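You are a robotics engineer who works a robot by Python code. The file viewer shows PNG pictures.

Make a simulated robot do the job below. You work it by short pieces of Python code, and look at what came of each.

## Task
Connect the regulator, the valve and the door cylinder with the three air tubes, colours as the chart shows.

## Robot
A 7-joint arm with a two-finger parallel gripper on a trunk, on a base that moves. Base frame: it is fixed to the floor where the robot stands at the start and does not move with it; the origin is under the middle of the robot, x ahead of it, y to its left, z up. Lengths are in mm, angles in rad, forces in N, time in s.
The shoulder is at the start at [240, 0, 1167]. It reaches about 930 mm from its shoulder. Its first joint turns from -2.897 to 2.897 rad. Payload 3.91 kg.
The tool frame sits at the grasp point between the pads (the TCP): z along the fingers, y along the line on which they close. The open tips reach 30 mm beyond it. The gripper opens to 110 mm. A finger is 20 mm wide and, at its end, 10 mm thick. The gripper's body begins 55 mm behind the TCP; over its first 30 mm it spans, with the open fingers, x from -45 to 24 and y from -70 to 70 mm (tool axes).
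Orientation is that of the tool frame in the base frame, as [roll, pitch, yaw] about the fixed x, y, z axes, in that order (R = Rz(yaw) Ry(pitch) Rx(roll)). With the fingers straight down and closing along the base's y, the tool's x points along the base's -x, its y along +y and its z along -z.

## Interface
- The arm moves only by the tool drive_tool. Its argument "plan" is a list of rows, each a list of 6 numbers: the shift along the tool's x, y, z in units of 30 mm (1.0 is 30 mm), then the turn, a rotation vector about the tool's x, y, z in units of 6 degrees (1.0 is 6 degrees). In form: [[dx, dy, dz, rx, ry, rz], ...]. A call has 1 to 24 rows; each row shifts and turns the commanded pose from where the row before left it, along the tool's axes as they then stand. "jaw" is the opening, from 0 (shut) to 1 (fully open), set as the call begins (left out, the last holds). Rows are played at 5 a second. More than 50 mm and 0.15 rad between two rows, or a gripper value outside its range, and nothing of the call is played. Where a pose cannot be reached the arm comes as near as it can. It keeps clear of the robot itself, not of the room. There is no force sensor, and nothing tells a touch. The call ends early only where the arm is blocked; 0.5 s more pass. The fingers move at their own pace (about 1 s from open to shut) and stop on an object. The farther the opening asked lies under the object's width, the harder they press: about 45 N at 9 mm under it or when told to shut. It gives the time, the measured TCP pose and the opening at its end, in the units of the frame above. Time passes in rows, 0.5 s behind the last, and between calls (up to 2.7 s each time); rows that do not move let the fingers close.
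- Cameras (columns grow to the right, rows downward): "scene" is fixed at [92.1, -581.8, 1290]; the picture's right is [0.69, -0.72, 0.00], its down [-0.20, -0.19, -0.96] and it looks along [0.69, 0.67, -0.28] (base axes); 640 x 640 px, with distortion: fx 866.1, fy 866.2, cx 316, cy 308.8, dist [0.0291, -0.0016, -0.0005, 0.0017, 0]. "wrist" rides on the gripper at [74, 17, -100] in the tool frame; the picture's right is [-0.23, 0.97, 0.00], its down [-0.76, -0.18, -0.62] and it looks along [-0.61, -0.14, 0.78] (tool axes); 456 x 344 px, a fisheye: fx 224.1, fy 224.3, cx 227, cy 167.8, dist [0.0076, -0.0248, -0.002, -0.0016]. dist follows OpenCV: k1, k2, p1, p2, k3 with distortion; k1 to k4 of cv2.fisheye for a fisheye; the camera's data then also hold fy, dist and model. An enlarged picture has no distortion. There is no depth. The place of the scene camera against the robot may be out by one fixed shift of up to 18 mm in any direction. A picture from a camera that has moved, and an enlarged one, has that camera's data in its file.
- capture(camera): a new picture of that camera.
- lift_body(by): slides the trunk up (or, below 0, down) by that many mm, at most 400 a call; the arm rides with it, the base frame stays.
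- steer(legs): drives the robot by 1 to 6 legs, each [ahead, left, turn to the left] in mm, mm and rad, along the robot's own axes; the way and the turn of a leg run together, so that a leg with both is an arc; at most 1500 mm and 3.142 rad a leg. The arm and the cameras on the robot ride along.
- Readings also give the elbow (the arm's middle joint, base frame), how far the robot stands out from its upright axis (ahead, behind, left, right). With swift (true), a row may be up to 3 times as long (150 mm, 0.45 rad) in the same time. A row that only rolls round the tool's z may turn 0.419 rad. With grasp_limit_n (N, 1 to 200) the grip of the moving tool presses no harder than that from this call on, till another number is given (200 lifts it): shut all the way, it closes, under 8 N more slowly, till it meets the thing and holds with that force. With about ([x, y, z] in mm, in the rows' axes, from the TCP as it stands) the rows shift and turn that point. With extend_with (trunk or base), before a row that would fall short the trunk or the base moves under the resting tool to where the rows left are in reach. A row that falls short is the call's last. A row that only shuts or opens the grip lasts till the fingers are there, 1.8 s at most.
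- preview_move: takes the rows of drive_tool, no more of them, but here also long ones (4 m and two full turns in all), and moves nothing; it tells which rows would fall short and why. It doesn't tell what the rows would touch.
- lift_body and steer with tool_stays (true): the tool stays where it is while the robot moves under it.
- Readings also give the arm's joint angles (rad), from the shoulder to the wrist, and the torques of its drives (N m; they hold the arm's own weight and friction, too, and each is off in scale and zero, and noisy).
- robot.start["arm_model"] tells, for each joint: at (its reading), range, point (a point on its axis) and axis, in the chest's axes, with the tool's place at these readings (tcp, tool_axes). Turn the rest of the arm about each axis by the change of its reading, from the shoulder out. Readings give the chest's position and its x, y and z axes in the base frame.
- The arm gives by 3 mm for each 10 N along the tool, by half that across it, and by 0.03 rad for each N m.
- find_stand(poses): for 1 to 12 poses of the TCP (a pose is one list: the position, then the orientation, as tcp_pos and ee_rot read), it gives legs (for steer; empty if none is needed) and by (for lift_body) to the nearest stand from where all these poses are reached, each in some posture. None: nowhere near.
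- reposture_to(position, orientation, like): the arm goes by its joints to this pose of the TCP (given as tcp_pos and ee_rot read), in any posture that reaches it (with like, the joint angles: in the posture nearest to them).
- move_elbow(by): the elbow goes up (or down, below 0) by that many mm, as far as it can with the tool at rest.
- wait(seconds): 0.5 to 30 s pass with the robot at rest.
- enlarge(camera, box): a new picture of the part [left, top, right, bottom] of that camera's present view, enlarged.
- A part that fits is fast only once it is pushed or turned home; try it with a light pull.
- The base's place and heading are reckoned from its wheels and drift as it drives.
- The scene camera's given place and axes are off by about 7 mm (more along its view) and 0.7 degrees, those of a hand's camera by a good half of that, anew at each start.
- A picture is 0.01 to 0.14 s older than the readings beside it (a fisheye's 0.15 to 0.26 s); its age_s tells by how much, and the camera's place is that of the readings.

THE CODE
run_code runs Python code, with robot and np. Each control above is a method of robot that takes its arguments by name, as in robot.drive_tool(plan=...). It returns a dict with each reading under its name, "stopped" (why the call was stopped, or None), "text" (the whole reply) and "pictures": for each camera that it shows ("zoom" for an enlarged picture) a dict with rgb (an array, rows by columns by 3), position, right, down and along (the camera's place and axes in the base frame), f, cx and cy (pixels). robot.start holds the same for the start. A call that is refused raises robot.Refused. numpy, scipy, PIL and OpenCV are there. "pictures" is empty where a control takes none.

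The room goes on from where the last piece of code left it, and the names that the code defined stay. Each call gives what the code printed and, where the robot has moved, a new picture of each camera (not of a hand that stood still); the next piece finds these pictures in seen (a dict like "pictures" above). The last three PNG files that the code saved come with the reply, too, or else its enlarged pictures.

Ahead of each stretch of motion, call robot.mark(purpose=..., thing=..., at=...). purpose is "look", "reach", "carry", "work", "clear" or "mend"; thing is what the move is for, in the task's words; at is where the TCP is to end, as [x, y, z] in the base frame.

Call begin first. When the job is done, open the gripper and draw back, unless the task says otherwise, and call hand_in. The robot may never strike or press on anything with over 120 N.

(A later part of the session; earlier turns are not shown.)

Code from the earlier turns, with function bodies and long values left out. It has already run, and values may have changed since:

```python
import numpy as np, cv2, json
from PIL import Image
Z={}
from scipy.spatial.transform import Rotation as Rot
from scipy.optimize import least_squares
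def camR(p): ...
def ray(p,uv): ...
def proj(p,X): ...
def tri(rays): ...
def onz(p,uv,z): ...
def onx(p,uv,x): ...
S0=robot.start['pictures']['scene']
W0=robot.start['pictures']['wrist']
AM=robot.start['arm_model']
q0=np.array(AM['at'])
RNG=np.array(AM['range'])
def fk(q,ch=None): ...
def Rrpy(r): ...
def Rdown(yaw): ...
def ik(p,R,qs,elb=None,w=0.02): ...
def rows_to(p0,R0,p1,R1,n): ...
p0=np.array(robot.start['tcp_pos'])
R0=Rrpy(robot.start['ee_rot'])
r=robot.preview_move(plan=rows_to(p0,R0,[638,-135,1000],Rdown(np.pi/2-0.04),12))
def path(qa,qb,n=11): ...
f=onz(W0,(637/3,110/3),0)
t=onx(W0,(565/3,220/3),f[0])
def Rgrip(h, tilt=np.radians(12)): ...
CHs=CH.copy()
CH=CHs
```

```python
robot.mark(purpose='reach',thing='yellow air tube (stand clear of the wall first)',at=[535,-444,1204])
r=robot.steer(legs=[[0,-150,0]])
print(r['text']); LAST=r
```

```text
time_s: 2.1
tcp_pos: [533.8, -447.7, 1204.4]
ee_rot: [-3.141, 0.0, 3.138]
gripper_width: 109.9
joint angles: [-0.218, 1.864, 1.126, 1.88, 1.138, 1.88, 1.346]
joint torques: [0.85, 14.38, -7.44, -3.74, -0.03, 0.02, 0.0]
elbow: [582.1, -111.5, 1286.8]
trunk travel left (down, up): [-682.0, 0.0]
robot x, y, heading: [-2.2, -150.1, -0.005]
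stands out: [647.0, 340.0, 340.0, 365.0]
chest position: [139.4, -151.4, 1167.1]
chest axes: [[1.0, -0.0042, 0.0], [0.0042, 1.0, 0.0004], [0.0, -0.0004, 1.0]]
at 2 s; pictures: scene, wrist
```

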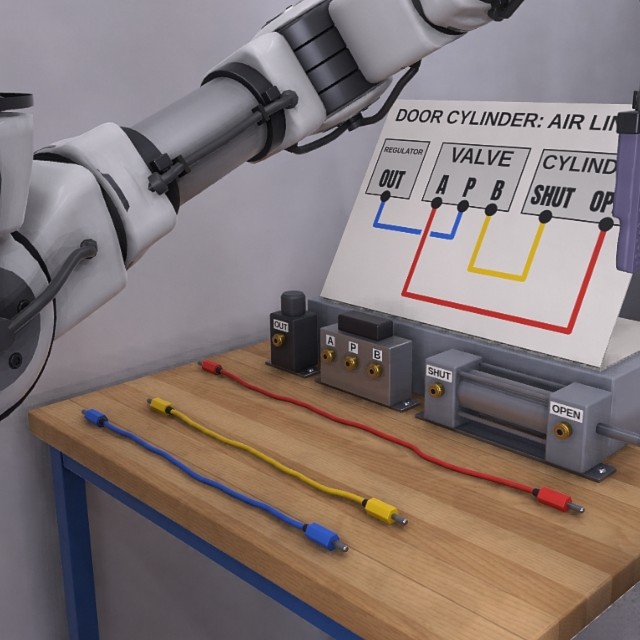

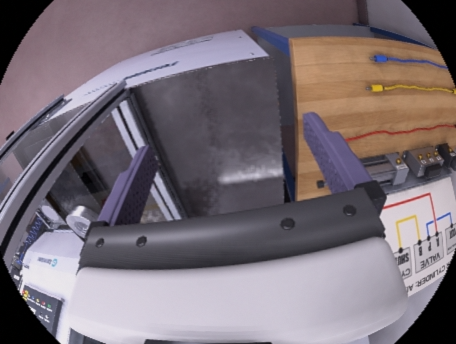

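```python
from scipy.spatial.transform import Slerp
from scipy.interpolate import CubicSpline, PchipInterpolator
TILT=np.radians(10)
def Rg(hdeg,tilt=None): return Rgrip(np.radians(hdeg),TILT if tilt is None else tilt)
def pose(r=None):
    r=LAST if r is None else r
    return np.array(r['tcp_pos'],float),Rrpy(r['ee_rot'])
def rows_from(poses):
    rows=[]
    for (pa,Ra),(pb,Rb) in zip(poses[:-1],poses[1:]):
        rows.append([float(x) for x in (*(Ra.T@(pb-pa)/30),*(np.degrees(Rot.from_matrix(Ra.T@Rb).as_rotvec())/6))])
    return rows
def flow(way,vmax=40,wmax=0.13,nmin=2,ease=True):
    # way: list of (p,R); smooth path through them, eased at both ends
    P=np.array([w[0] for w in way],float);Rs=Rot.from_matrix([w[1] for w in way])
    seg=[max(np.linalg.norm(P[i+1]-P[i])/vmax,(Rs[i].inv()*Rs[i+1]).magnitude()/wmax,1e-3) for i in range(len(P)-1)]
    T=np.r_[0,np.cumsum(seg)]
    fp=PchipInterpolator(T,P) if len(P)>2 else (lambda t:P[0]+(P[1]-P[0])*t/T[-1])
    sl=Slerp(T,Rs)
    n=max(nmin,int(np.ceil(T[-1]))+(2 if ease and T[-1]>2 else 0))
    while True:
        w=np.ones(n)
        if ease and n>=5: w[[0,-1]]=0.35;w[[1,-2]]=0.75
        t=np.clip(np.r_[0,np.cumsum(w)]/w.sum()*T[-1],0,T[-1])
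        ps=[(np.array(fp(x)),sl(x).as_matrix()) for x in t]
        rows=rows_from(ps);a=np.array(rows)
        if np.linalg.norm(a[:,:3],axis=1).max()*30<49 and np.radians(np.linalg.norm(a[:,3:],axis=1).max()*6)<0.148: return rows
        n+=1
LOG=[]
def drive(rows,target=None,**kw):
    global LAST
    for i in range(0,len(rows),24):
        r=robot.drive_tool(plan=rows[i:i+24],**kw);LAST=r;LOG.append(r)
        if r['stopped']: print('STOPPED',r['stopped']);break
    p,R=pose()
    print('tcp',p,'rot',r['ee_rot'],'w',r['gripper_width'],'elbow',r['elbow'],'q',r['joint angles'],'\n tau',r['joint torques'],'chest',r['chest position'],'t',r['time_s'])
    if target is not None: print(' off target',p-target[0],np.degrees(Rot.from_matrix(R@target[1].T).as_rotvec()))
    return r
R1=Rg(-92.5);c=np.array([638,-133,898.])
tgt=(c-R1@np.array([0,0,25.5+60]),R1)
p,R=pose()
rows=flow([(p,R),tgt]);print(len(rows),tgt[0])
pv=robot.preview_move(plan=rows);print(pv['text'])
if not pv.get('would fall short') or 'row' not in str(pv.get('would fall short')):
    robot.mark(purpose='reach',thing='yellow air tube, right plug',at=[float(x) for x in tgt[0]])
    r=drive(rows,tgt,jaw=0.4);print(r['pictures'].keys())
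```

```text
14 [ 638.648 -118.167  982.201]
every row is in reach
tcp [ 637.8 -119.   983.4] rot [3.142, -0.177, -1.615] w 44.2 elbow [392.0, 175.6, 1157.7] q [-1.246, 1.541, 1.501, 2.149, 1.443, 1.511, 0.709] 
 tau [1.36, 14.82, -7.91, -0.55, -0.15, -0.12, -0.01] chest [138.8, -152.0, 1166.8] t 5.3
 off target [-0.848 -0.833  1.199] [-0.142 -0.017 -0.029]
dict_keys([])
at 5 s; pictures: scene, wrist
```

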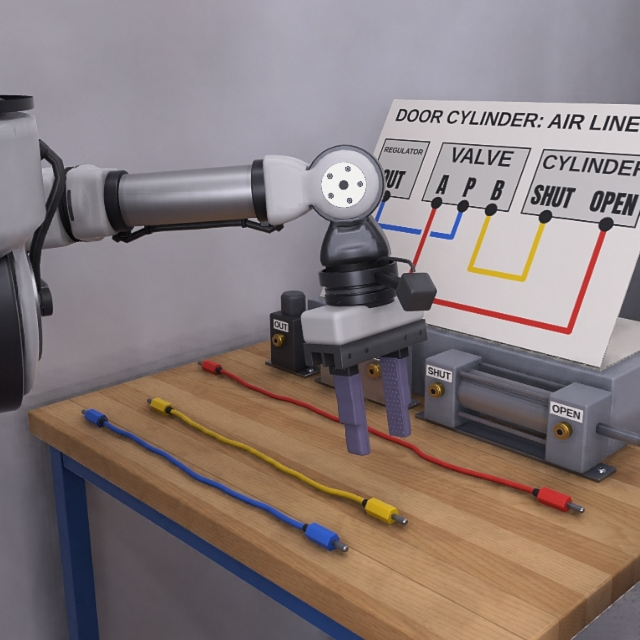

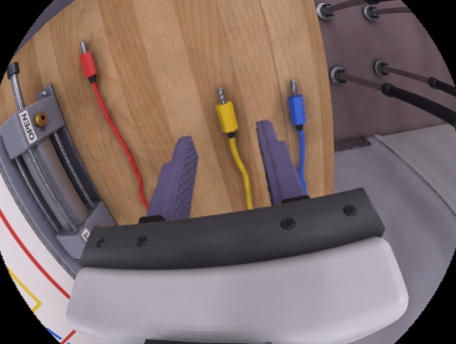

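```python
def zoom(name,cam,box,save=None):
    z=robot.enlarge(camera=cam,box=[int(round(b)) for b in box])['pictures']['zoom']
    z=dict(z);z['cam']=cam;z['tool']=pose();z['w']=LAST['gripper_width'];z['pid']=len(LOG);Z[name]=z
    return z
def sheet(names,fn,size=640,cols=2,marks=None):
    ims=[]
    for n in names:
        im=Z[n]['rgb'];h,w=im.shape[:2]
        im=cv2.resize(im,(size,int(round(size*h/w))),interpolation=cv2.INTER_CUBIC)
        c=np.zeros((size,size,3),np.uint8);c[:min(size,im.shape[0])]=im[:size];ims.append(c)
    while len(ims)%cols: ims.append(np.zeros((size,size,3),np.uint8))
    Image.fromarray(np.vstack([np.hstack(ims[i:i+cols]) for i in range(0,len(ims),cols)])).save(fn)
W=seen['wrist'];print({k:v for k,v in W.items() if k!='rgb'})
p,R=pose();print(R.T@(W['position']-p),R.T@camR(W))
print([onz(W,uv,0).round() for uv in [(338,74),(381,67),(325,12),(370,12)]])
zoom('h1a','wrist',[198,80,258,140]);zoom('h1b','wrist',[165,105,290,230]);zoom('h1c','scene',[320,360,430,470])
```

```text
{'position': array([ 617.1, -173.6, 1094.5]), 'right': array([-0.963,  0.266, -0.041]), 'down': array([0.214, 0.85 , 0.481]), 'along': array([ 0.162,  0.454, -0.876]), 'f': 224.1, 'cx': 227.0, 'cy': 167.8, 'fy': 224.3, 'dist': array([ 0.008, -0.025, -0.002, -0.002]), 'model': 'fisheye', 'age_s': 0.229}
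[ 74.157  18.226 -99.606] [[-0.226 -0.761 -0.608]
 [ 0.974 -0.177 -0.142]
 [ 0.    -0.624  0.781]]
[array([134.,  11.,   0.]), array([-151.,   -0.,    0.]), array([ 134., -316.,    0.]), array([-148., -314.,    0.])]
at 5 s; pictures: 022_zoom.png, 023_zoom.png, 024_zoom.png
```

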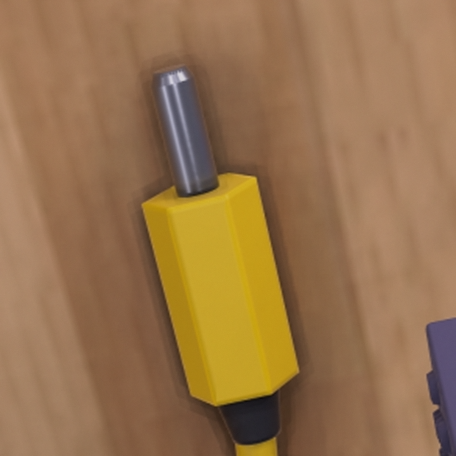

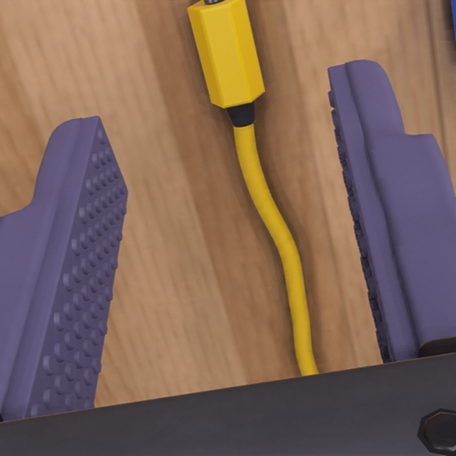

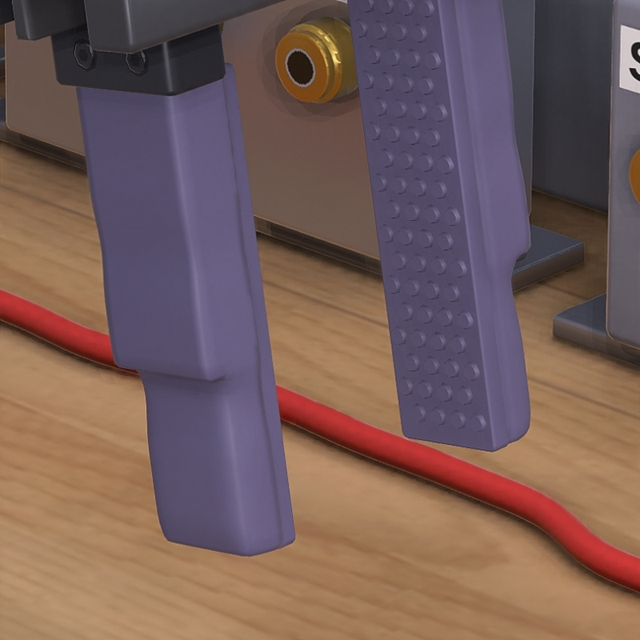

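```python
zoom('h1d','wrist',[5,80,65,140]);zoom('h1e','wrist',[60,32,120,92]);zoom('h1f','wrist',[266,72,326,132]);zoom('h1g','wrist',[240,110,300,170]);zoom('h1h','wrist',[155,125,215,185])
zoom('h1i','scene',[295,300,435,440])
sheet(['h1a','h1d','h1e','h1f'],'a.png',size=684)
sheet(['h1g','h1h'],'b.png',size=684)
sheet(['h1i'],'c.png',size=1280,cols=1)
```

```text
at 5 s; pictures: a.png, b.png, c.png
```

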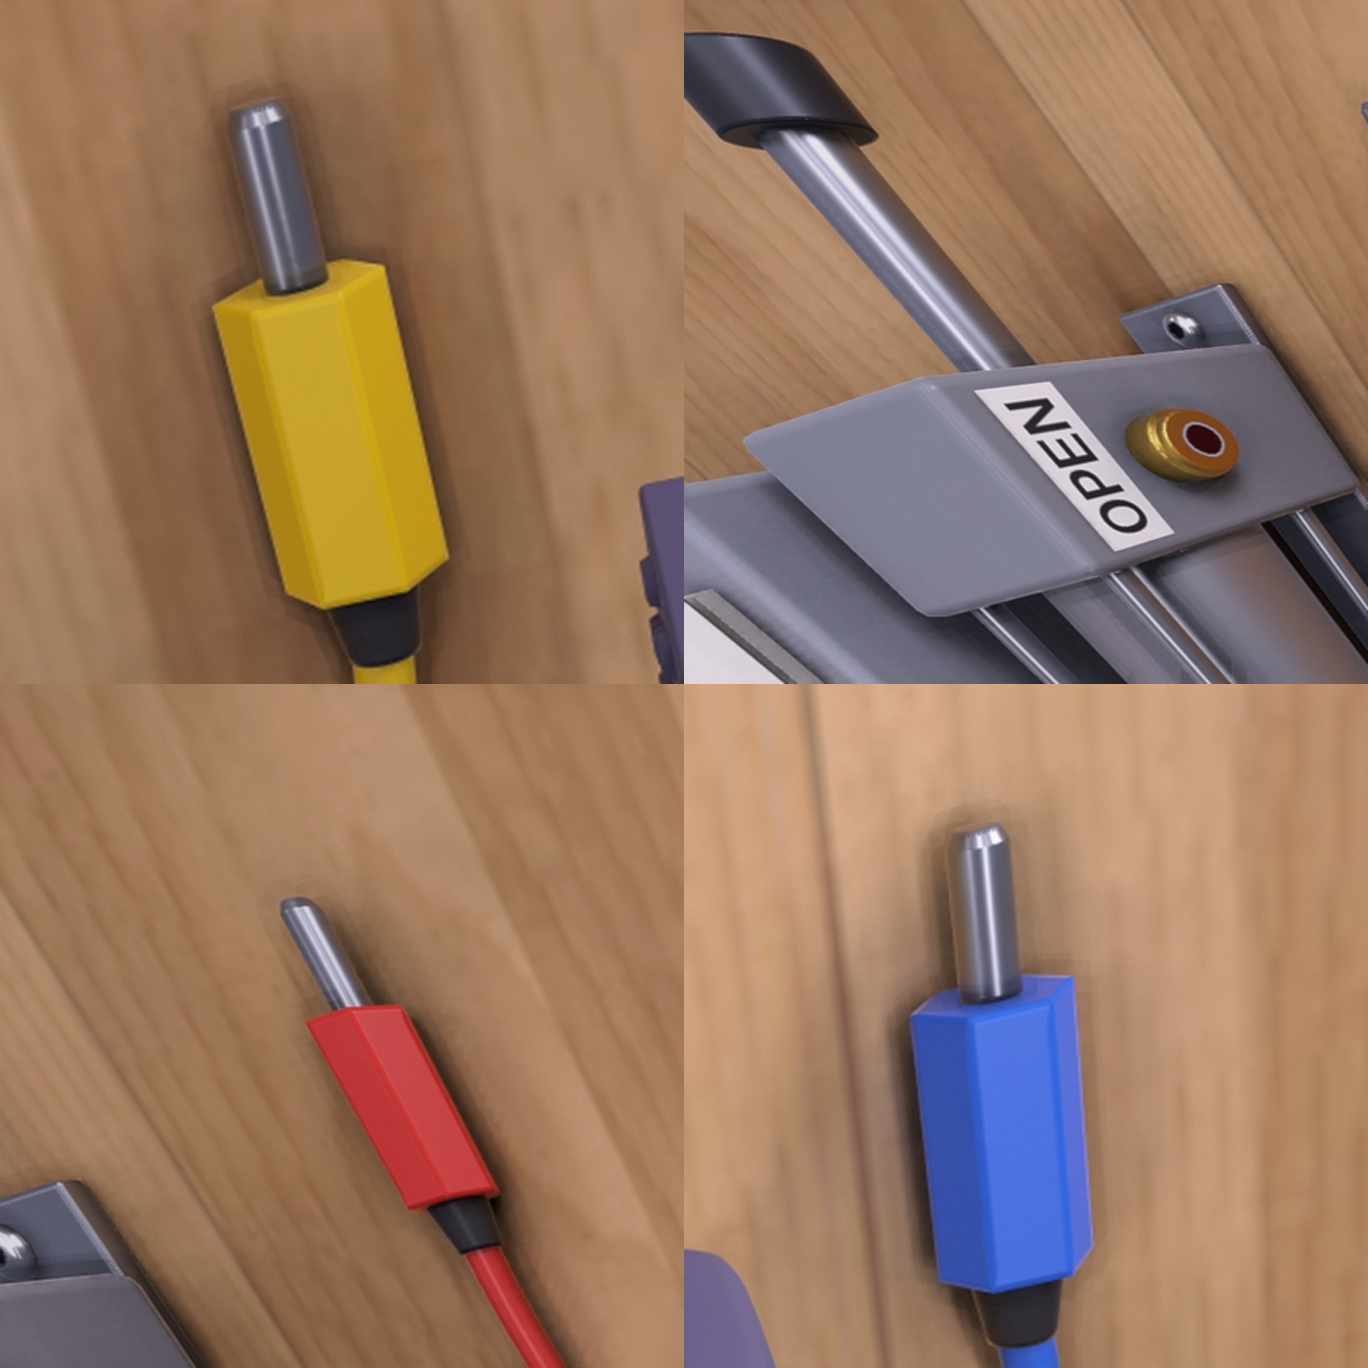

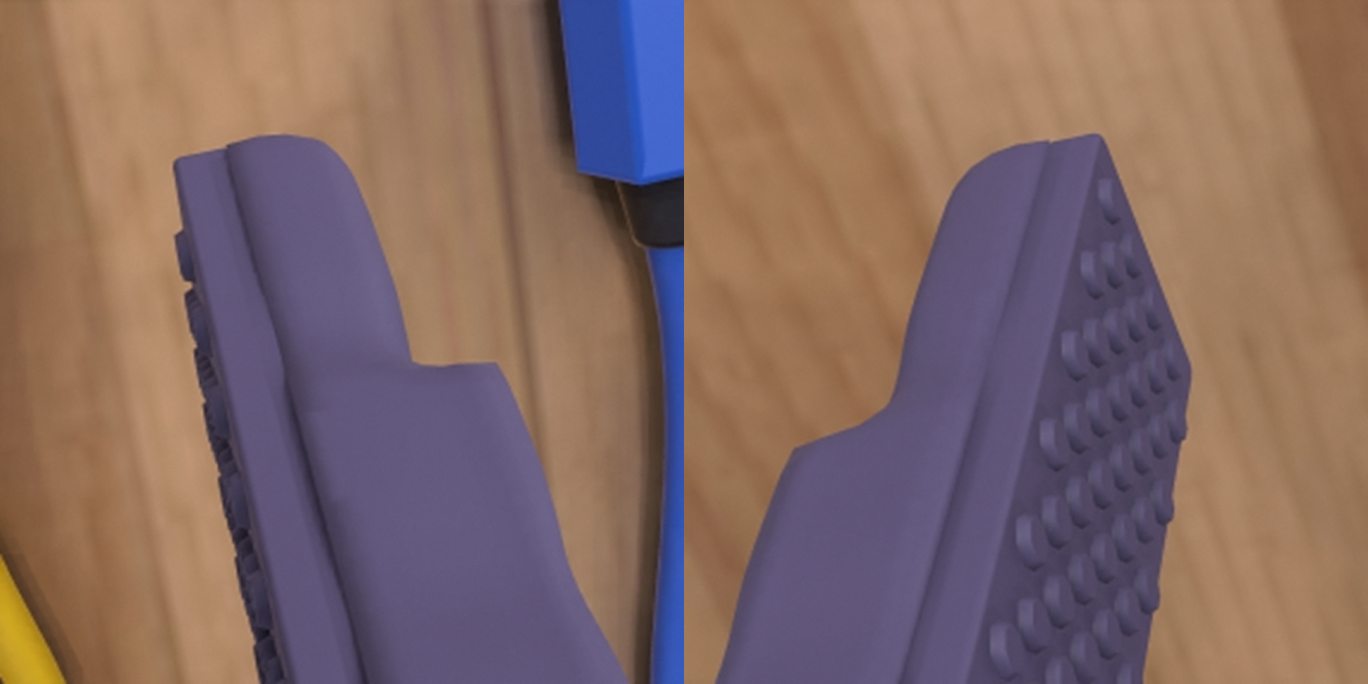

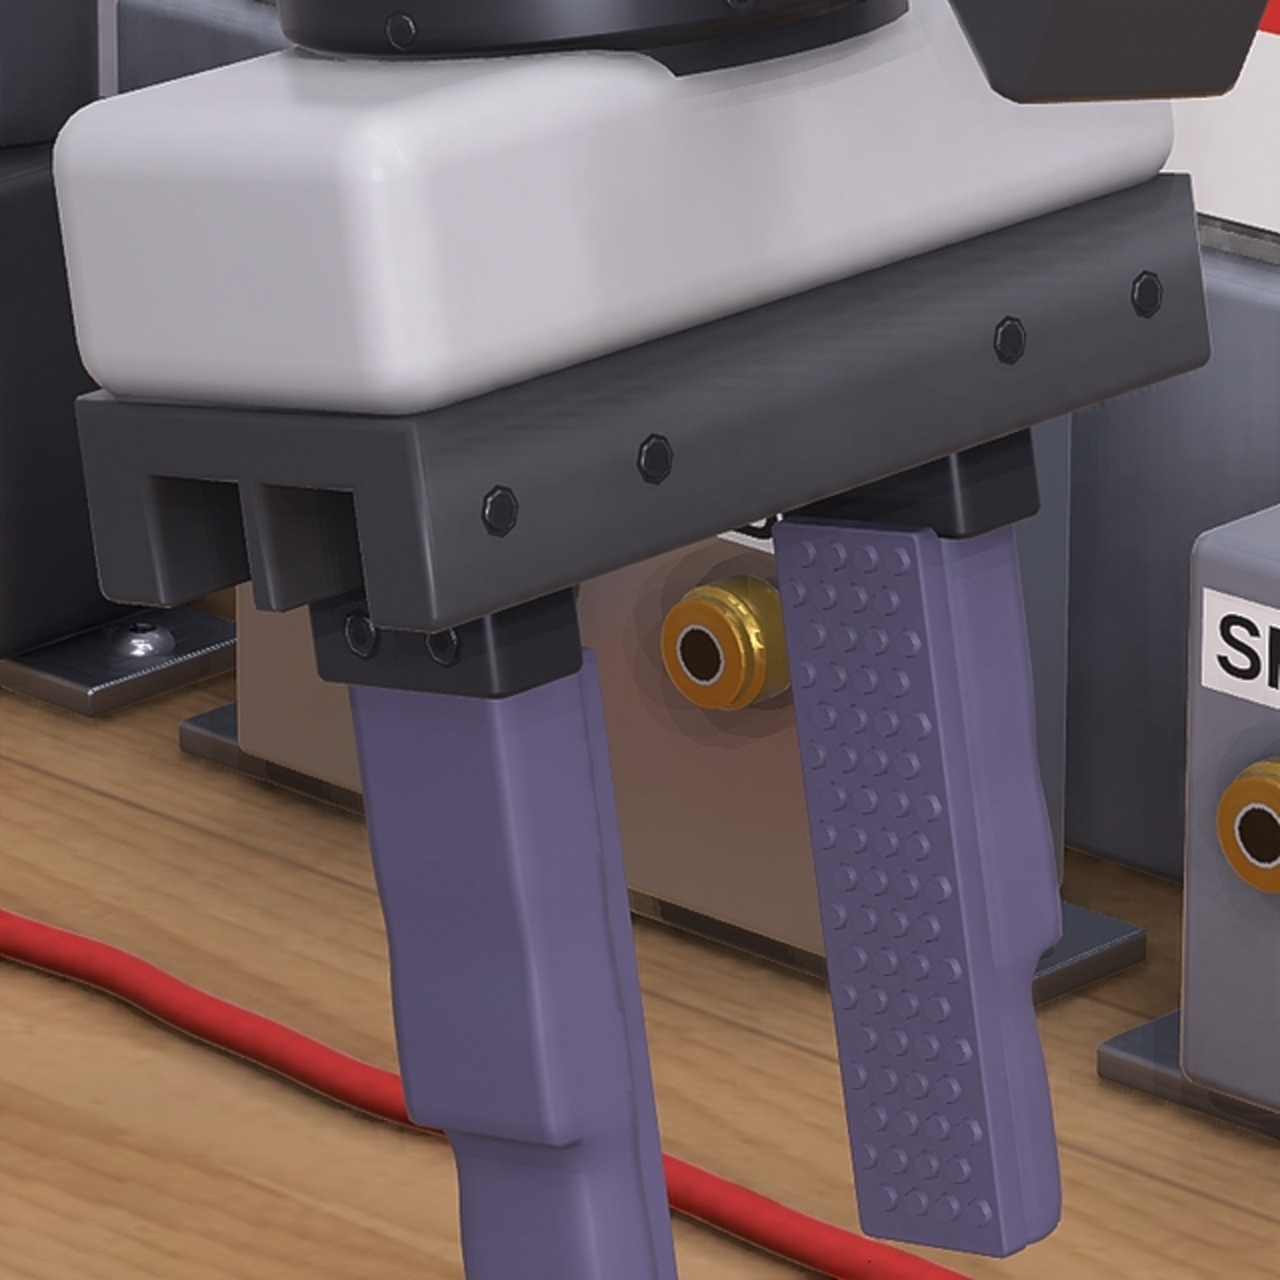

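```python
for k in ['s1','s2','p1','p2','p3']: Z[k]=dict(Z[k]);Z[k].update(cam='scene',pid=0)
for k in ['w1','w2','w3','w4']: Z[k]=dict(Z[k]);Z[k].update(cam='wrist',pid=0,tool=(p0,R0),w=109.9)
Z['W0']=dict(W0);Z['W0'].update(cam='wrist',pid=0,tool=(p0,R0),w=109.9)
Z['S0']=dict(S0);Z['S0'].update(cam='scene',pid=0,tool=(p0,R0),w=109.9)
Z['W1']=dict(seen['wrist']);Z['W1'].update(cam='wrist',pid=1,tool=pose(),w=44.2)
HE_t=np.array([74,17,-100.]);HE_R=pose()[1].T@camR(Z['h1a'])
# hand-eye as given (mean of the two stops)
HE_R=Rot.from_matrix([HE_R,R0.T@camR(W0)]).mean().as_matrix()
OBS=[] # (picture, feature, u, v, sigma px)
def add(pic,d,size=None,off=(0,0),sig=1.2):
    n=Z[pic]['rgb'].shape[1];s=1 if size is None else size/n
    for f,(u,v) in d.items():
        OBS[:]=[o for o in OBS if not(o[0]==pic and o[1]==f)]
        OBS.append((pic,f,(u-off[0]+.5)/s-.5,(v-off[1]+.5)/s-.5,sig))
def pl(name,d): return {name+':'+k:v for k,v in d.items()}
add('h1a',pl('yR',dict(f0=(213,304),f1=(252,315),f2=(343,291),f3=(386,265),b0=(284,593),b1=(322,609),b2=(403,592),b3=(449,559),tip=(256,104))),684,sig=2)
add('h1f',pl('bR',dict(f0=(910,1014),f1=(970,1023),f2=(1052,1000),f3=(1074,976),b0=(940,1283),b1=(993,1292),b2=(1072,1277),b3=(1093,1245),tip=(977,828))),684,(684,684),sig=2)
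add('h1e',pl('rR',dict(f1=(306,1020),f2=(349,1008),f3=(404,1007),b1=(410,1209),b2=(445,1201),b3=(496,1193),tip=(292,902))),684,(0,684),sig=2)
add('s2',pl('yR',dict(f1=(522,236),f2=(492,253),f3=(476,291),f4=(492,318),f0=(535,263),b1=(411,185),b2=(381,198),b3=(368,238),b4=(381,264),tip=(571,306))),sig=2)
add('s2',pl('bR',dict(f1=(228,363),f2=(195,381),f3=(179,421),f4=(195,450),f0=(245,391),b1=(120,307),b2=(87,321),b3=(71,363),b4=(87,390),tip=(278,438))),sig=2)
add('p3',pl('rR',dict(f1=(298,525),f2=(274,536),f3=(260,574),f4=(272,604),b1=(171,477),b2=(148,487),b3=(134,525),b4=(143,553),tip=(358,590))),sig=2)
add('h1d',dict(OPEN=(1202,439),screwR=(1175,329),lOtr=(974,391),lObr=(1048,382),lOtl=(1114,551),lObl=(1173,533)),684,(684,0))
add('p3',dict(OPEN=(246,209),screwR=(448,384),lOtl=(202,56),lOtr=(360,102),lObr=(357,162),lObl=(198,113)))
add('w3',{'OPEN':(222,251),'screwR':(141.5,253),'lObl':(270,281),'lOtl':(278,302),'lObr':(188,290),'lOtr':(191,312),'rR:tip':(64,118.5)})
add('w2',{'bR:tip':(80,215.5),'yR:tip':(57,384)})
add('p1',dict(OUT=(51,175),A=(295.5,254),P=(407,289.5),B=(524,328),screwReg=(225,315)))
add('w4',dict(OUT=(280.5,210),A=(168,227),P=(123,233),B=(78,239),screwReg=(190,217)))
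add('h1i',{'T:s+a':(499,510),'T:s+b':(654,457),'T:s-b':(1009,339),'T:s-a':(1146,293),'T:f+-':(1004,1258),'T:f--':(864,1233)},1280)
add('h1c',{'T:f++':(296,541)},sig=2)
add('h1h',{'T:f+-':(1099,133),'T:f--':(1192,372)},684,(684,0),sig=2)
add('h1g',{'T:f++':(173,158)},684,sig=2)
add('W0',{'T:s-a':(300,727),'T:s-b':(425,722),'T:s+b':(863,670),'T:s+a':(1048,631)},1368,sig=0.7)
add('S0',{'T:s+a':(817,182),'T:s+b':(872,182),'T:s-b':(1019,183),'T:s-a':(1087,184)},1280,sig=0.5)
PAR={};PRI={}
def par(n,v,s=None,mean=None):
    PAR[n]=np.array(v,float)
    if s is not None: PRI[n]=(np.array(v if mean is None else mean,float),np.array(s,float)*np.ones(len(PAR[n])))
par('sc',np.zeros(6),[10,10,10,.012,.012,.012]);par('he',np.zeros(6),[3,3,3,.006,.006,.006])
par('odo',np.zeros(3),[4,4,.006]);par('dims',[9,30,15],[3,5,5]);par('screw',[24,55,32,-65],[2,10,10,10]);par('fing',[10,0.4,30],[0.4,0.4,0.4])
par('bench',[898.],[20])
par('yR',[638,-150,0,-1.61,0],[50,50,.3,1,.01]);par('bR',[570,-141,0,-1.61,0],[50,50,.3,1,.01]);par('rR',[762,-250,0,-1.61,0],[50,50,.3,1,.01])
def toolpose(z,P):
    # true tool pose at that picture: from the wrist camera's given place where there is one
    pid=z['pid'];t,R=STOP[pid];d=P['st%d'%pid]
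    t=t+d[:3];R=Rot.from_rotvec(d[3:]).as_matrix()@R
    if pid==0:
        Rz=Rot.from_rotvec([0,0,P['odo'][2]]).as_matrix();t=Rz@t+[P['odo'][0],P['odo'][1],0];R=Rz@R
    return t,R
STOP={}
def addstop(pid,wz,tool):
    Rc=camR(wz)@HE_R.T;tc=wz['position']-Rc@HE_t
    print('stop',pid,'camera-derived minus read',tc-tool[0],np.degrees(Rot.from_matrix(Rc@tool[1].T).as_rotvec()))
    STOP[pid]=((tc+tool[0])/2,Rot.from_matrix([Rc,tool[1]]).mean().as_matrix())
    par('st%d'%pid,np.zeros(6),[.6,.6,.6,.002,.002,.002])
addstop(0,W0,(p0,R0));addstop(1,Z['h1a'],Z['h1a']['tool'])
def cam(z,P=None):
    P=PAR if P is None else P
    if isinstance(z,str): z=Z[z]
    if z['cam']=='scene':
        R=Rot.from_rotvec(P['sc'][3:]).as_matrix()@SR;t=S0['position']+P['sc'][:3]
    else:
        tt,Rt=toolpose(z,P);R=Rt@Rot.from_rotvec(P['he'][3:]).as_matrix()@HE_R;t=tt+Rt@(HE_t+P['he'][:3])
    c={k:z[k] for k in('f','cx','cy','fy','dist','model') if k in z}
    c.update(position=t,right=R[:,0],down=R[:,1],along=R[:,2]);return c
SR=camR(S0)
def plugpt(k,P,roll=0):
    Rh,L,Ls=P['dims']
    if k=='tip': return np.array([Ls,0,0])
    if k=='base': return np.zeros(3)
    a=np.radians(60*int(k[1]))+roll;return np.array([0 if k[0]=='f' else -L,Rh*np.cos(a),Rh*np.sin(a)])
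def feat(f,z,P):
    if f.startswith('T:'):
        k=f[2:]
        if k[0]=='s': x,a,b,zz=P['screw'];X=[x,(1 if k[1]=='+' else -1)*(a if k[2]=='a' else b),zz]
        else: fx,dl,fz=P['fing'];X=[fx*(1 if k[1]=='+' else -1),(z['w']/2+dl)*(1 if k[2]=='+' else -1),fz]
        t,R=toolpose(z,P);return t+R@np.array(X)
    if ':' in f:
        n,k=f.split(':');v=P[n]
        if len(v)==5:
            R=Rrpy([0,v[4],v[3]]);return np.array([v[0],v[1],P['bench'][0]+v[2]])+R@plugpt(k,P)
        t,R=toolpose(z,P);return t+R@(v[:3]+Rrpy(v[3:])@np.diag([1,-1,-1])@plugpt(k,P))
    return P[f]
EXTRA=[]
def resid(P,obs):
    cs={};out=[]
    for pic,f,u,v,s in obs:
        if pic not in cs: cs[pic]=cam(Z[pic],P)
        out+=list((proj(cs[pic],feat(f,Z[pic],P))-(u,v))/s)
    return out
def solve(free=None,show=2.5):
    for pic,f,u,v,s in OBS:
        if ':' not in f and f not in PAR:
            rs=[ray(cam(o[0]),o[2:4]) for o in OBS if o[1]==f]
            par(f,tri(rs)[0] if len(rs)>1 else onx(cam(pic),(u,v),825),[100,100,100])
    names=list(PAR) if free is None else free
    ix=np.cumsum([0]+[len(PAR[n]) for n in names])
    def un(x):
        P=dict(PAR);P.update({n:x[ix[i]:ix[i+1]] for i,n in enumerate(names)});return P
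    def fun(x):
        P=un(x);r=resid(P,OBS)
        for n in names:
            if n in PRI: r+=list((P[n]-PRI[n][0])/PRI[n][1])
        for e in EXTRA: r+=list(e(P))
        return np.array(r)
    s=least_squares(fun,np.concatenate([PAR[n] for n in names]),x_scale='jac',loss='soft_l1',f_scale=2,max_nfev=25)
    PAR.update(un(s.x));sd=np.sqrt(np.diag(np.linalg.pinv(s.jac.T@s.jac)))
    global SD;SD={n:sd[ix[i]:ix[i+1]] for i,n in enumerate(names)}
    r=np.array(resid(PAR,OBS)).reshape(-1,2);print('rms',np.sqrt((r**2).mean()))
    for o,e in zip(OBS,r):
        if np.abs(e).max()>show: print('  big',o[0],o[1],e*o[4])
def showp(*ns):
    for n in ns: print(n,PAR[n],'+-',SD.get(n))
import time;t=time.time();solve();print(time.time()-t);showp(*PAR)
```

```text
stop 0 camera-derived minus read [ 1.184 -1.312  0.224] [-0.045  0.054 -0.037]
stop 1 camera-derived minus read [-1.357 -0.05  -0.323] [0.057 0.048 0.029]
rms 0.6881253560640458
  big h1i T:f+- [3.838 0.175]
25.482120037078857
sc [-5.928  0.205 -4.737  0.013  0.01   0.003] +- [3.301 3.499 1.691 0.002 0.002 0.003]
he [ 5.294  2.349 -4.341 -0.003  0.006  0.003] +- [0.617 0.285 0.779 0.001 0.003 0.003]
odo [0.36  1.206 0.011] +- [1.33  2.965 0.003]
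dims [ 7.911 27.768 15.806] +- [0.072 0.176 0.174]
screw [ 23.052  45.389  24.884 -63.546] +- [0.356 0.287 0.189 0.614]
fing [ 9.698  0.71  30.179] +- [0.162 0.16  0.412]
bench [885.066] +- [0.963]
yR [ 638.572 -133.241    0.097   -1.618   -0.001] +- [0.657 3.021 0.224 0.006 0.007]
bR [ 569.04  -124.06     0.092   -1.605   -0.001] +- [0.703 3.003 0.244 0.006 0.006]
rR [ 766.221 -237.693   -0.214   -1.624   -0.013] +- [1.031 3.076 0.284 0.011 0.008]
st0 [ 0.004  0.046 -0.686  0.001 -0.003  0.001] +- [0.594 0.598 0.705 0.002 0.002 0.002]
st1 [ 0.136  4.184 -0.259 -0.004  0.001 -0.001] +- [0.599 3.009 0.601 0.002 0.002 0.002]
OPEN [ 824.886 -194.464  924.908] +- [1.382 3.14  0.994]
screwR [ 855.123 -226.07   885.51 ] +- [1.557 3.181 1.119]
lOtr [ 834.339 -212.644  950.322] +- [1.393 3.146 0.917]
lObr [ 834.597 -212.706  937.344] +- [1.408 3.146 0.949]
lOtl [ 836.272 -176.42   949.802] +- [1.449 3.153 0.958]
lObl [ 835.713 -176.567  937.341] +- [1.458 3.155 0.99 ]
OUT [833.625 228.224 927.605] +- [3.929 5.381 2.571]
A [833.908 136.954 925.915] +- [3.504 4.648 2.236]
P [833.074  97.667 925.786] +- [3.248 4.34  2.068]
B [831.776  57.981 925.566] +- [3.087 4.118 1.937]
screwReg [864.438 193.641 887.374] +- [4.407 5.5   2.827]
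at 5 s; pictures: none, as the robot has not moved
```

```python
def rv2R(v): return cv2.Rodrigues(np.array(v,float))[0]
def Rrpy(r):
    a,b,c=r;ca,sa,cb,sb,cc,sc=np.cos(a),np.sin(a),np.cos(b),np.sin(b),np.cos(c),np.sin(c)
    return np.array([[cc*cb,cc*sb*sa-sc*ca,cc*sb*ca+sc*sa],[sc*cb,sc*sb*sa+cc*ca,sc*sb*ca-cc*sa],[-sb,cb*sa,cb*ca]])
def toolpose(z,P):
    pid=z['pid'];t,R=STOP[pid];d=P['st%d'%pid]
    t=t+d[:3];R=rv2R(d[3:])@R
    if pid==0:
        Rz=rv2R([0,0,P['odo'][2]]);t=Rz@t+[P['odo'][0],P['odo'][1],0];R=Rz@R
    return t,R
def cam(z,P=None):
    P=PAR if P is None else P
    if isinstance(z,str): z=Z[z]
    if z['cam']=='scene':
        R=rv2R(P['sc'][3:])@SR;t=S0['position']+P['sc'][:3]
    else:
        tt,Rt=toolpose(z,P);R=Rt@rv2R(P['he'][3:])@HE_R;t=tt+Rt@(HE_t+P['he'][:3])
    c={k:z[k] for k in('f','cx','cy','fy','dist','model') if k in z}
    c.update(position=t,right=R[:,0],down=R[:,1],along=R[:,2],R=R);return c
_camR=camR
def camR(p): return p['R'] if 'R' in p else _camR(p)
class Track(dict):
    def __init__(s,*a): super().__init__(*a);s.used=set()
    def __getitem__(s,k): s.used.add(k);return super().__getitem__(k)
def solve(free=None,show=2.5,it=6):
    global SD,COV
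    for pic,f,u,v,s in OBS:
        if ':' not in f and f not in PAR:
            rs=[ray(cam(o[0]),o[2:4]) for o in OBS if o[1]==f]
            par(f,tri(rs)[0] if len(rs)>1 else onx(cam(pic),(u,v),830),[100,100,100])
    names=list(PAR) if free is None else free
    ix=dict(zip(names,np.cumsum([0]+[len(PAR[n]) for n in names])));N=sum(len(PAR[n]) for n in names)
    pics=list(dict.fromkeys(o[0] for o in OBS))
    def mk(pic):
        ob=[o for o in OBS if o[0]==pic];uv=np.array([o[2:4] for o in ob]);sg=np.array([o[4] for o in ob])[:,None];z=Z[pic]
        return lambda P:((proj(cam(z,P),np.array([feat(o[1],z,P) for o in ob]))-uv)/sg).ravel()
    blocks=[(mk(p),True) for p in pics]+[(e,False) for e in EXTRA]
    for _ in range(it):
        H=np.zeros((N,N));g=np.zeros(N);res=[]
        for fn,rob in blocks:
            T=Track(PAR);r=np.array(fn(T));res.append(r)
            J=np.zeros((len(r),N))
            for n in T.used:
                if n not in ix: continue
                for j in range(len(PAR[n])):
                    P=dict(PAR);P[n]=PAR[n].copy();P[n][j]+=1e-5;J[:,ix[n]+j]=(np.array(fn(P))-r)/1e-5
            w=1/np.maximum(1,np.abs(r)/2) if rob else np.ones(len(r))
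            H+=J.T@(J*w[:,None]);g+=J.T@(w*r)
        for n in names:
            m,s=PRI.get(n,(PAR[n],1e3*np.ones(len(PAR[n]))));sl=np.arange(ix[n],ix[n]+len(m))
            H[sl,sl]+=1/s**2;g[sl]+=(PAR[n]-m)/s**2
        d=-np.linalg.solve(H,g)
        for n in names: PAR[n]=PAR[n]+d[ix[n]:ix[n]+len(PAR[n])]
        if np.abs(d).max()<2e-3: break
    COV=np.linalg.inv(H);sd=np.sqrt(np.diag(COV));SD={n:sd[ix[n]:ix[n]+len(PAR[n])] for n in names}
    r=np.array(resid(PAR,OBS)).reshape(-1,2);print('rms',np.sqrt((r**2).mean()).round(2),'last step',np.abs(d).max().round(4))
    for o,e in zip(OBS,r):
        if np.abs(e).max()>show: print('  big',o[0],o[1],e*o[4])
par('sc',np.zeros(6),[12,12,12,.01,.01,.01])
t=time.time();solve(it=10);print(time.time()-t);showp(*PAR)
```

```text
rms 0.68 last step 0.0014
  big h1i T:f+- [ 3.688 -0.002]
0.7951726913452148
sc [-6.204 -3.982 -4.517  0.013  0.009  0.003] +- [3.037 2.611 1.52  0.002 0.002 0.003]
he [ 5.363  2.296 -4.437 -0.003  0.005  0.002] +- [0.549 0.271 0.707 0.001 0.002 0.002]
odo [ 0.621 -2.167  0.01 ] +- [1.256 1.954 0.003]
dims [ 7.912 27.757 15.825] +- [0.067 0.162 0.162]
screw [ 23.043  45.407  24.89  -63.645] +- [0.304 0.265 0.179 0.568]
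fing [ 9.686  0.701 30.064] +- [0.125 0.143 0.396]
bench [885.67] +- [0.922]
yR [ 638.474 -137.224    0.129   -1.617   -0.   ] +- [0.643 0.642 0.216 0.006 0.006]
bR [ 568.927 -128.063    0.137   -1.604   -0.001] +- [0.68  0.676 0.235 0.005 0.006]
rR [ 766.226 -241.658   -0.268   -1.622   -0.012] +- [0.967 0.847 0.257 0.01  0.007]
st0 [ 0.013 -0.049 -0.293  0.001 -0.003  0.001] +- [0.594 0.595 0.577 0.002 0.002 0.002]
st1 [-0.     0.049  0.318 -0.003  0.    -0.002] +- [0.593 0.594 0.578 0.002 0.002 0.002]
OPEN [ 824.955 -198.433  925.468] +- [1.302 0.91  0.955]
screwR [ 855.24  -230.015  886.034] +- [1.456 0.997 1.065]
lOtr [ 834.365 -216.674  950.891] +- [1.28  0.937 0.874]
lObr [ 834.541 -216.72   937.935] +- [1.299 0.938 0.907]
lOtl [ 836.351 -180.399  950.38 ] +- [1.365 0.921 0.923]
lObl [ 835.8   -180.534  937.909] +- [1.376 0.924 0.954]
OUT [833.864 224.482 928.386] +- [3.749 4.148 2.451]
A [834.19  133.229 926.611] +- [3.337 3.256 2.136]
P [833.331  93.906 926.465] +- [3.171 2.924 2.005]
B [832.039  54.214 926.214] +- [3.019 2.623 1.884]
screwReg [865.002 190.24  887.967] +- [3.88  3.937 2.574]
at 5 s; pictures: none, as the robot has not moved
```

```python
def now(): return toolpose({'pid':len(LOG)},PAR)
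def stop(full=True):
    # register the present resting pose
    pid=len(LOG)
    w=robot.capture(camera='wrist')['pictures']['wrist']
    z=dict(w);z.update(cam='wrist',pid=pid,tool=pose(),w=LAST['gripper_width']);Z['W%d'%pid]=z
    addstop(pid,z,z['tool'])
def grasp_pose(name,s=-17,gz=25.7,tilt=None):
    v=PAR[name];R=Rg(np.degrees(v[3]),tilt)
    c=np.array([v[0],v[1],PAR['bench'][0]])+s*np.array([np.cos(v[3]),np.sin(v[3]),0])
    return c-R@np.array([0,0,gz]),R
tgt=grasp_pose('yR');print(tgt[0],now()[0])
rows=flow([now(),tgt],vmax=20);print(len(rows))
robot.mark(purpose='reach',thing='yellow air tube, right plug',at=[float(x) for x in tgt[0]])
drive(rows,tgt,jaw=0.28);stop()
def zat(name,camn,X,half):
    base=Z['S0'] if camn=='scene' else Z['W%d'%len(LOG)]
    u,v=proj(cam(base),X);W_,H_=(640,640) if camn=='scene' else (456,344)
    u=np.clip(u,half,W_-half);v=np.clip(v,half,H_-half)
    return zoom(name,camn,[u-half,v-half,u+half,v+half])
X=feat('yR:base',None,PAR)+[0,6,0]
zat('g1a','wrist',X,45);zat('g1b','scene',X+[0,0,10],54)
sheet(['g1a','g1b'],'a.png',size=684)
```

```text
[ 639.471 -115.785  910.98 ] [ 637.122 -118.976  983.556]
6
tcp [ 639.2 -113.9  910.7] rot [3.142, -0.177, -1.617] w 31.3 elbow [383.6, 179.0, 1122.6] q [-1.257, 1.461, 1.66, 2.126, 1.592, 1.424, 0.747] 
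 tau [0.32, 13.29, -5.75, -0.8, 0.34, 0.04, 0.1] chest [139.1, -152.4, 1166.8] t 6.8
 off target [-0.271  1.885 -0.28 ] [-0.142 -0.016  0.017]
stop 2 camera-derived minus read [-0.873 -0.626  0.32 ] [0.042 0.178 0.001]
at 7 s; pictures: scene, wrist, a.png
```

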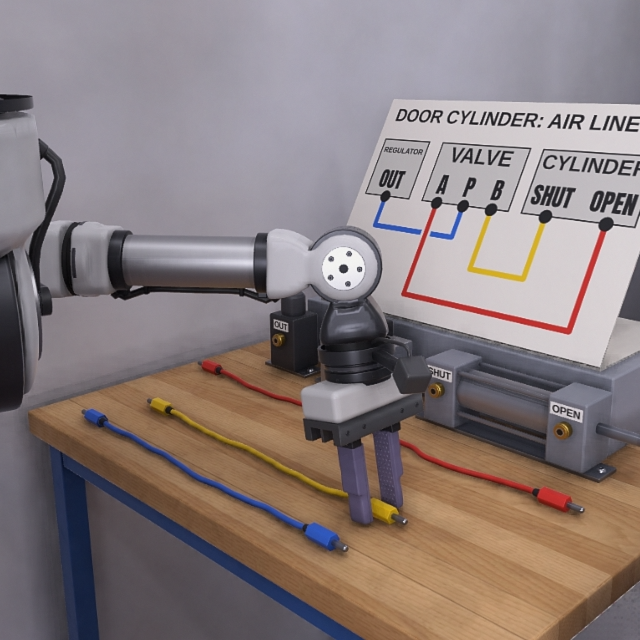

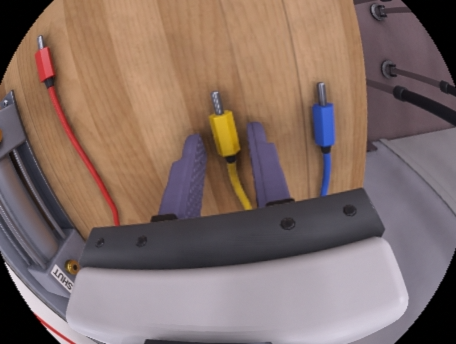

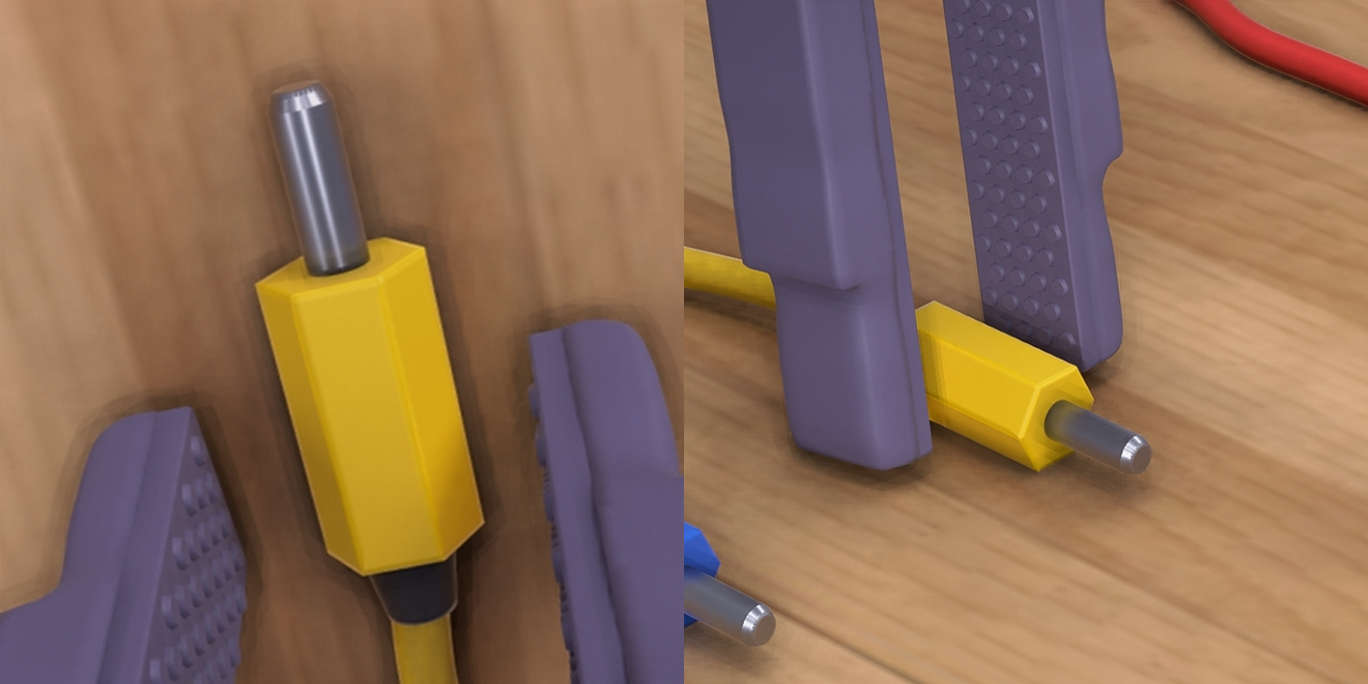

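```python
add('g1a',pl('yR',dict(f0=(255,285),f1=(294,299),f2=(386,274),f3=(425,246),f4=(385,237),b0=(328,556),b1=(365,576),b2=(446,559),b3=(485,523),tip=(298,88))),684,sig=1.5)
add('g1a',{'T:f+-':(191,406),'T:f++':(530,335)},684,sig=1.5)
add('g1b',{'T:f+-':(1089,372),'T:f++':(931,452)},684,(684,0),sig=2)
zoom('g1c','wrist',[293,80,363,150]);zoom('g1d','wrist',[12,28,76,92]);zoom('g1e','wrist',[40,238,100,298]);zoom('g1f','scene',[315,385,425,495])
sheet(['g1c','g1d','g1e','g1f'],'a.png',size=684)
zoom('g1g','wrist',[90,212,150,272]);zoom('g1h','wrist',[280,180,360,260]);zoom('g1i','wrist',[0,85,60,145])
sheet(['g1g','g1h','g1i'],'b.png',size=684)
```

```text
at 7 s; pictures: a.png, b.png
```

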